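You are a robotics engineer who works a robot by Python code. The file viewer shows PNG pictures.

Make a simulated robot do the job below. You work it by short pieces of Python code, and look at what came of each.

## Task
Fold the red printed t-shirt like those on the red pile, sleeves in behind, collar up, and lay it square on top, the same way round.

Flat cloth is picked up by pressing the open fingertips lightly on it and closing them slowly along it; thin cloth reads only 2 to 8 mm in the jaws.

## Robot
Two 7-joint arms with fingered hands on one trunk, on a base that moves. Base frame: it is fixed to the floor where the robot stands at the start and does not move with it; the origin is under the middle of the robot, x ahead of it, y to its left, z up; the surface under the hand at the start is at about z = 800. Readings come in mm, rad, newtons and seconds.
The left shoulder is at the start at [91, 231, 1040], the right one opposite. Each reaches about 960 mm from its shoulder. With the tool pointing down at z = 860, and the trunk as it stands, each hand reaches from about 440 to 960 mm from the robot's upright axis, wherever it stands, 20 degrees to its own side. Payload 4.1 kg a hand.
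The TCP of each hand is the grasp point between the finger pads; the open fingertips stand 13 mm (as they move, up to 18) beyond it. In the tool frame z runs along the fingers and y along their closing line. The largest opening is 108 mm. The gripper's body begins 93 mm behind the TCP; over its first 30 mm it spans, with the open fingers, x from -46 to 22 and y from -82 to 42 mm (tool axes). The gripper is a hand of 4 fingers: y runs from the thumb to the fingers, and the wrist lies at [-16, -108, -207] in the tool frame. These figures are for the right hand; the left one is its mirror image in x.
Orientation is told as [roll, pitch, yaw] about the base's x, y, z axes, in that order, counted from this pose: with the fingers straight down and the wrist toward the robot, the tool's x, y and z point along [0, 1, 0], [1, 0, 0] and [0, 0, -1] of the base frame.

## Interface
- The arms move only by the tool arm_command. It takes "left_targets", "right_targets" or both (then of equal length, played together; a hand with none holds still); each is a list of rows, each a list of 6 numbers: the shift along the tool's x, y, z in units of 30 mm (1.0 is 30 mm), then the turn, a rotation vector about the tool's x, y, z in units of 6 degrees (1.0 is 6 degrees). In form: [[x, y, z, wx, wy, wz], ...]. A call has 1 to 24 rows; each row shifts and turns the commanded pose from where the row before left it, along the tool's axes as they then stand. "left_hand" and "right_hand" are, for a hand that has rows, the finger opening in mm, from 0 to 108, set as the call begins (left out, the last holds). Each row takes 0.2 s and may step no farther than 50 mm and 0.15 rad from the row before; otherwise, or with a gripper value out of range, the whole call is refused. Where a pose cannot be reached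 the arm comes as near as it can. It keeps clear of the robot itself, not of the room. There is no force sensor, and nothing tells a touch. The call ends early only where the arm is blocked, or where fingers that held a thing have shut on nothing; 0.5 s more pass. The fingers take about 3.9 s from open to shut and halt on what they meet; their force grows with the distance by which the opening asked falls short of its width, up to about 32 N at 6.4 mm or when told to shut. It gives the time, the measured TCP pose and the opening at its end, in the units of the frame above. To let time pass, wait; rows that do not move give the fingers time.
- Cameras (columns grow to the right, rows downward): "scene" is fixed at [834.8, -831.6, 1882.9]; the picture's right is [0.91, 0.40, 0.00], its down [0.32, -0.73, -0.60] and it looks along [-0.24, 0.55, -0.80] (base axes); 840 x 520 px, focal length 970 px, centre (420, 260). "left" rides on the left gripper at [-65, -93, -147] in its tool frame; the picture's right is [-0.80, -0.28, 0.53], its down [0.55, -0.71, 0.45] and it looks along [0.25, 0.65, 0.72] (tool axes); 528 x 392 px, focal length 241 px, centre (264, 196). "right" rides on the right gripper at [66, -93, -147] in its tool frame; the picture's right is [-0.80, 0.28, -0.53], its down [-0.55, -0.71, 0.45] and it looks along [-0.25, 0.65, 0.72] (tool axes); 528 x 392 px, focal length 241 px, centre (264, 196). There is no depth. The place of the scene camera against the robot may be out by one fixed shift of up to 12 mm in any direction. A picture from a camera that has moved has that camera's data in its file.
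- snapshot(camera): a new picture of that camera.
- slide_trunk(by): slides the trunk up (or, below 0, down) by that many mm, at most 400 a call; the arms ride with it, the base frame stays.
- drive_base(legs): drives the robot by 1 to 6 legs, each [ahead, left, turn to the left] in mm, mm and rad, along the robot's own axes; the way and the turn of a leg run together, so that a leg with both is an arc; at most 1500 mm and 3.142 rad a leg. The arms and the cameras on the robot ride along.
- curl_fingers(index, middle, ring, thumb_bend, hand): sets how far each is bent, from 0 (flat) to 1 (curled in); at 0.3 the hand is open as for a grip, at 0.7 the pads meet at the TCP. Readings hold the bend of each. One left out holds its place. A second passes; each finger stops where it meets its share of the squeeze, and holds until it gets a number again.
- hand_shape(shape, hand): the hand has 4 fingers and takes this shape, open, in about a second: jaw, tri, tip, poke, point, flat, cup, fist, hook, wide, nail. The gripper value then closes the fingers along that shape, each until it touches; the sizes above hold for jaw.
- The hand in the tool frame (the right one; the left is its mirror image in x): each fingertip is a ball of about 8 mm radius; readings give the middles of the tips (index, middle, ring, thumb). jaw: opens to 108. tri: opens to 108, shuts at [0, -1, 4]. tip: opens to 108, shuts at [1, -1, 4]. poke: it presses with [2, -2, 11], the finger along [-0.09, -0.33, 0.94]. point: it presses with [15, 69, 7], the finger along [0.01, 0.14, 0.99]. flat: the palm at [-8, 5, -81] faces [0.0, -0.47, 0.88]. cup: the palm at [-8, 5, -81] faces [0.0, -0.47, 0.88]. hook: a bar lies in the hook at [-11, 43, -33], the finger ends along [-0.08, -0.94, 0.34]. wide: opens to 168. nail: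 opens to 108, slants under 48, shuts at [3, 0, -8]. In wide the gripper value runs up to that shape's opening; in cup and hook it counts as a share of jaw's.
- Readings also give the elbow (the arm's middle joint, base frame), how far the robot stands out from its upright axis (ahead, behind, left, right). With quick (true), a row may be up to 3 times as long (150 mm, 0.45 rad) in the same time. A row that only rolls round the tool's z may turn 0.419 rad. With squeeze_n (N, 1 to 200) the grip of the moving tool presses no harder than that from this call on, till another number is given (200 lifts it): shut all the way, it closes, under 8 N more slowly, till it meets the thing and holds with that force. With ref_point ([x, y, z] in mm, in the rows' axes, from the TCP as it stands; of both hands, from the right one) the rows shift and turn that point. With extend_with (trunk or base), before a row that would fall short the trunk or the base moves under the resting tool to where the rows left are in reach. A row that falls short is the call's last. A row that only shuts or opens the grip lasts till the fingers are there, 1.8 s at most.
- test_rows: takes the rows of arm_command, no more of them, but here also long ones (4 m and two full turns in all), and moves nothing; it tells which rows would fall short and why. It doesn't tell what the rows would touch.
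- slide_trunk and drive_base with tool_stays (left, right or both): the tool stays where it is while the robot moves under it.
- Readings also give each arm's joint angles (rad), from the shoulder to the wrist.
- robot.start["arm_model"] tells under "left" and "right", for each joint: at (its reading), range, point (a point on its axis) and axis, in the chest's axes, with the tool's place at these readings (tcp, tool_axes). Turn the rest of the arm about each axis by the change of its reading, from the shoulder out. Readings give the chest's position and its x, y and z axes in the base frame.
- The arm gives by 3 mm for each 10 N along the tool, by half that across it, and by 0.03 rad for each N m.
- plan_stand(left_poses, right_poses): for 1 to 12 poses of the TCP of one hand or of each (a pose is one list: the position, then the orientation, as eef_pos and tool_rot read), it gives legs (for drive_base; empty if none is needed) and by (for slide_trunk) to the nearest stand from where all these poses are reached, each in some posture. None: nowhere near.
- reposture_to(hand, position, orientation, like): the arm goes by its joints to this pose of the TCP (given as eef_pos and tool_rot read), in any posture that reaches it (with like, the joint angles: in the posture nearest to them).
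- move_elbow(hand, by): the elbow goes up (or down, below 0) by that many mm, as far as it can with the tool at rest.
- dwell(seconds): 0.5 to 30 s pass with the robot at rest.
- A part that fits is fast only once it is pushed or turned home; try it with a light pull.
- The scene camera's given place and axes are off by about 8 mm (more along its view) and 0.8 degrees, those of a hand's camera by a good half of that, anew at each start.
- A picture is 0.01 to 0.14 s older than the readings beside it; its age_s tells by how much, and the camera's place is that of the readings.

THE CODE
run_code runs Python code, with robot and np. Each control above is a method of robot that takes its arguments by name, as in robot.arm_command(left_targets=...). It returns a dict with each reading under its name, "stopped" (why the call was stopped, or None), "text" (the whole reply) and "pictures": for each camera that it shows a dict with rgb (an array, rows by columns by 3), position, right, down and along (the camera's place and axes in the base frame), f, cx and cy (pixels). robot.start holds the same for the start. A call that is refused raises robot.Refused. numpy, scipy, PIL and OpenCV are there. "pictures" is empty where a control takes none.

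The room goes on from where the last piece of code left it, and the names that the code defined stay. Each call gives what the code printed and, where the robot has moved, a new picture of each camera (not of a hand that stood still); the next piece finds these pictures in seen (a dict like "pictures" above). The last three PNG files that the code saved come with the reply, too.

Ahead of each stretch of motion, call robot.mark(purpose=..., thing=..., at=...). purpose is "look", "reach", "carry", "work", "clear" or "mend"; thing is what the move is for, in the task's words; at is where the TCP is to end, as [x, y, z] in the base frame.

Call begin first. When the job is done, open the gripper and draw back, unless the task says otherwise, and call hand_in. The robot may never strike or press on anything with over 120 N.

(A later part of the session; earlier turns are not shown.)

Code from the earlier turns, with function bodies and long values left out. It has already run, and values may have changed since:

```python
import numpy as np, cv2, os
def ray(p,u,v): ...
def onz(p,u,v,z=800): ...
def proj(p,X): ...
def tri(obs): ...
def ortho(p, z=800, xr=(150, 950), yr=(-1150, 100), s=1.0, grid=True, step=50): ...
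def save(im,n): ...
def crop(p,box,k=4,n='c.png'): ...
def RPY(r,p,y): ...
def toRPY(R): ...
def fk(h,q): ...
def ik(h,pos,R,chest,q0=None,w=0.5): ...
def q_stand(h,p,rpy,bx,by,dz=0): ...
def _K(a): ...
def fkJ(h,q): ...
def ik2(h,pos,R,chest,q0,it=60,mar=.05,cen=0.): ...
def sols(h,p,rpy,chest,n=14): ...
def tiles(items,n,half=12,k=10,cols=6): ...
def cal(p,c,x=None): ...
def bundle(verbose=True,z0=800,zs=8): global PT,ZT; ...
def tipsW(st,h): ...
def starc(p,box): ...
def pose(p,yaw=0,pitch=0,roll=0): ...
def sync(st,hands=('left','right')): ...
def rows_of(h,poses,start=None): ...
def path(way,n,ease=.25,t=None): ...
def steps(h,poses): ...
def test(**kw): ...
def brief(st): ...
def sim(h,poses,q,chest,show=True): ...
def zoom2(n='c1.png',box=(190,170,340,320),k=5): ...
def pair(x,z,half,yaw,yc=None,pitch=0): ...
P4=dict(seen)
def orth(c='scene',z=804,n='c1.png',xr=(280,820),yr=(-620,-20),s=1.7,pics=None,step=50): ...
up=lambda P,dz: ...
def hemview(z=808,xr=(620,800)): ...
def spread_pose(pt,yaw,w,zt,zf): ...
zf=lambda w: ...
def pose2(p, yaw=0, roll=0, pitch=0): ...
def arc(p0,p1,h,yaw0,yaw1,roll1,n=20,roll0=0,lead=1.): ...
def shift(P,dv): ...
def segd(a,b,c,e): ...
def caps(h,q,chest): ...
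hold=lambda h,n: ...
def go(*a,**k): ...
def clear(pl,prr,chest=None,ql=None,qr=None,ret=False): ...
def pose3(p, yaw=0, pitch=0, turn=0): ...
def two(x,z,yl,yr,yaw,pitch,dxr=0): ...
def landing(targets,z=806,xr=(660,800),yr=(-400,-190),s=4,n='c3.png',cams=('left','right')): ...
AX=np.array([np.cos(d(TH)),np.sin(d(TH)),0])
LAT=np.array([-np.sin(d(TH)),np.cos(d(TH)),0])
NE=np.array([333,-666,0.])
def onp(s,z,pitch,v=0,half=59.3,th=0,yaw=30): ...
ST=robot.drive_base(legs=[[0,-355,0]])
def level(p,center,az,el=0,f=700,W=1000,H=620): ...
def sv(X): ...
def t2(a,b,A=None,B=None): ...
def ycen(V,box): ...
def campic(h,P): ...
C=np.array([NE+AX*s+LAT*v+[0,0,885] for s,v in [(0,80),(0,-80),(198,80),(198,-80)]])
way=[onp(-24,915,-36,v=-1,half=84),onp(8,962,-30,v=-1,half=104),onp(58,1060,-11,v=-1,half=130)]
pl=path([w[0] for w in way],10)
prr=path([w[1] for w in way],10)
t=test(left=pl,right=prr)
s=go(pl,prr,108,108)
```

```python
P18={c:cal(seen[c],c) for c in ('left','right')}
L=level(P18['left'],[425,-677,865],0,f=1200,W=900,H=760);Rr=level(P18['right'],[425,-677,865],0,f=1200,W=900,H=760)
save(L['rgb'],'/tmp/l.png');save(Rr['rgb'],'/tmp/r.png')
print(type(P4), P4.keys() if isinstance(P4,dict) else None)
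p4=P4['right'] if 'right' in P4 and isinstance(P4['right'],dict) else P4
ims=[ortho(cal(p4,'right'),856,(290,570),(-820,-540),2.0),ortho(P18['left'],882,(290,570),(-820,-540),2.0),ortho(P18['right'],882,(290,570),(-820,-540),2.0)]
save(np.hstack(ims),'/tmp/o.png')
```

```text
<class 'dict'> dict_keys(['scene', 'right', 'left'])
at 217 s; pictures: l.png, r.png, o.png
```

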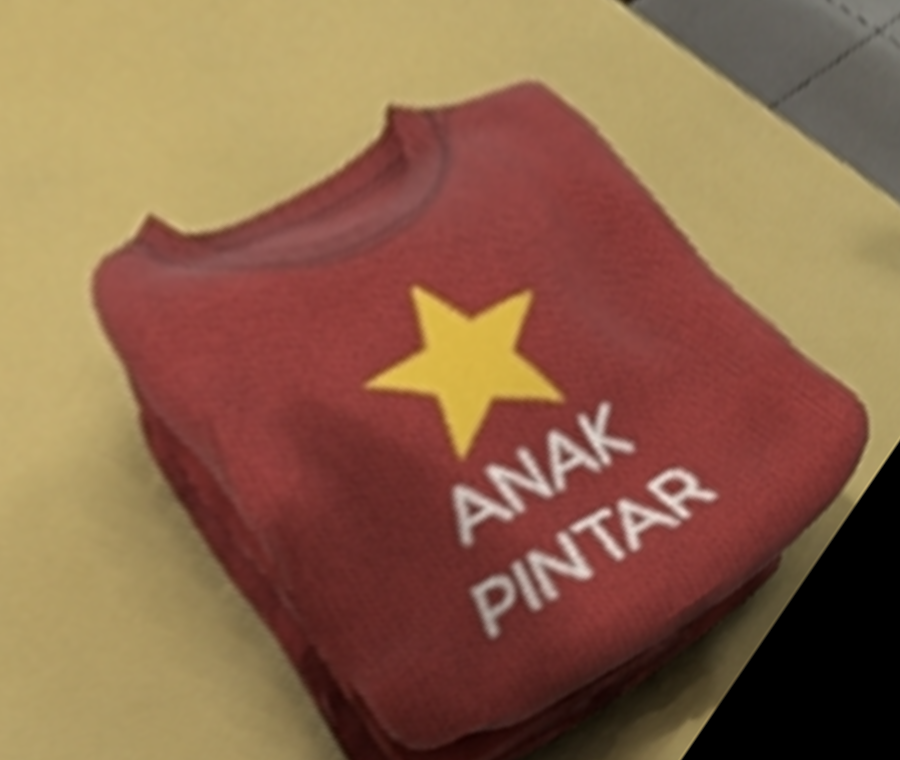

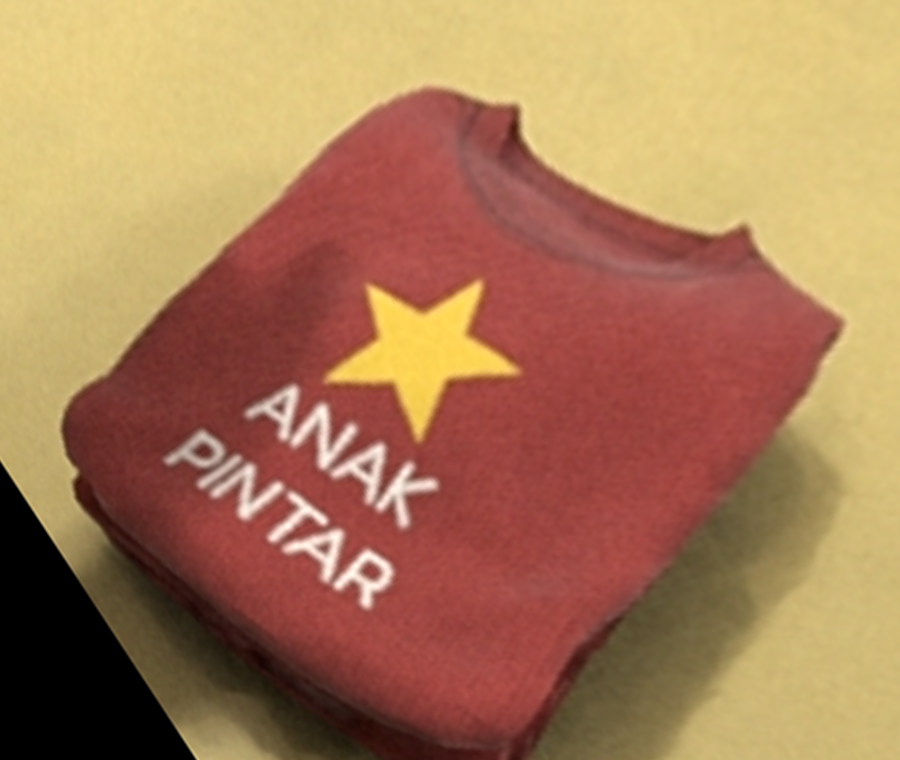

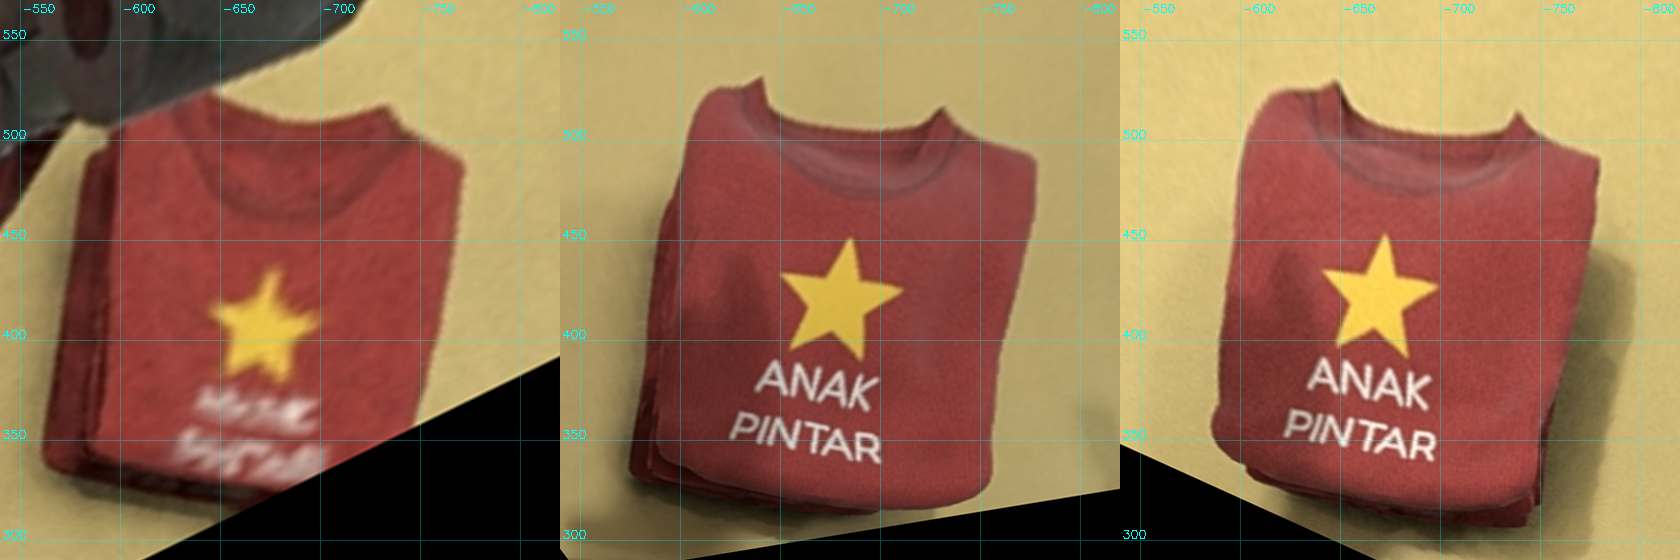

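```python
pts={}
for n,a,b in [('collar L',(150,215),(517,105)),('collar R',(391,106),(746,226)),('far R',(535,82),(843,322)),('far L',(97,268),(428,88)),
              ('star top',(415,287),(483,279)),('star L',(364,386),(367,285)),('star R',(533,290),(522,372)),('star BL',(461,460),(324,381)),('star BR',(566,401),(421,442)),
              ('P',(493,637),(166,463)),('R',(716,495),(372,607)),('near L',(400,742),(66,440)),('near R',(864,420),(520,738))]:
    pts[n]=t2(a,b,L,Rr);print(n,pts[n])
print('pile collar tips',sv([528,-641,856]),sv([520,-735,856]),'far R',sv([487,-771,856]),'near',sv([346,-587,856]),sv([322,-745,856]))
for a,b in (('collar L','collar R'),('star L','star R'),('P','R'),('near L','near R')):
    dd=pts[a][0]-pts[b][0];print(a,b,'turn',round(float(np.degrees(np.arctan2(-dd[0],dd[1]))),1))
cm=(pts['collar L'][0]+pts['collar R'][0])/2;nm=(pts['near L'][0]+pts['near R'][0])/2
print('axis turn',np.degrees(np.arctan2(cm[1]-nm[1],cm[0]-nm[0])),'centre',(cm+nm)/2)
```

```text
collar L (array([202.8,  48.9, 870.4]), np.float64(1.3))
collar R (array([199.9, -46.8, 869.3]), np.float64(1.1))
far R (array([174.3, -92.1, 877.1]), np.float64(2.5))
far L (array([183.6,  75. , 879.9]), np.float64(0.2))
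star top (array([110.5,   2. , 896.2]), np.float64(2.6))
star L (array([ 91.9,  32. , 891.2]), np.float64(1.2))
star R (array([ 89.2, -26.3, 896.1]), np.float64(1.8))
star BL (array([ 57.6,  22. , 888.5]), np.float64(1.9))
star BR (array([ 56.3, -13.8, 889.2]), np.float64(3.1))
P (array([ 11.9,  43.7, 883.6]), np.float64(1.9))
R (array([ 10.1, -31.3, 884.8]), np.float64(3.0))
near L (array([  4. ,  77.7, 875.7]), np.float64(1.2))
near R (array([  3.7, -82.3, 885.2]), np.float64(2.7))
pile collar tips [190.1  50.2 856. ] [194.4 -44.  856. ] far R [166.4 -84.  856. ] near [  2.6  80.  856. ] [-6.00e-01 -7.98e+01  8.56e+02]
collar L collar R turn -1.7
star L star R turn -2.7
P R turn -1.4
near L near R turn -0.1
axis turn 0.97175927472433 centre [ 1.0260e+02 -6.2500e-01  8.7515e+02]
at 217 s; pictures: none, as the robot has not moved
```

Request:
hand_in()

```text
Handed in.
```

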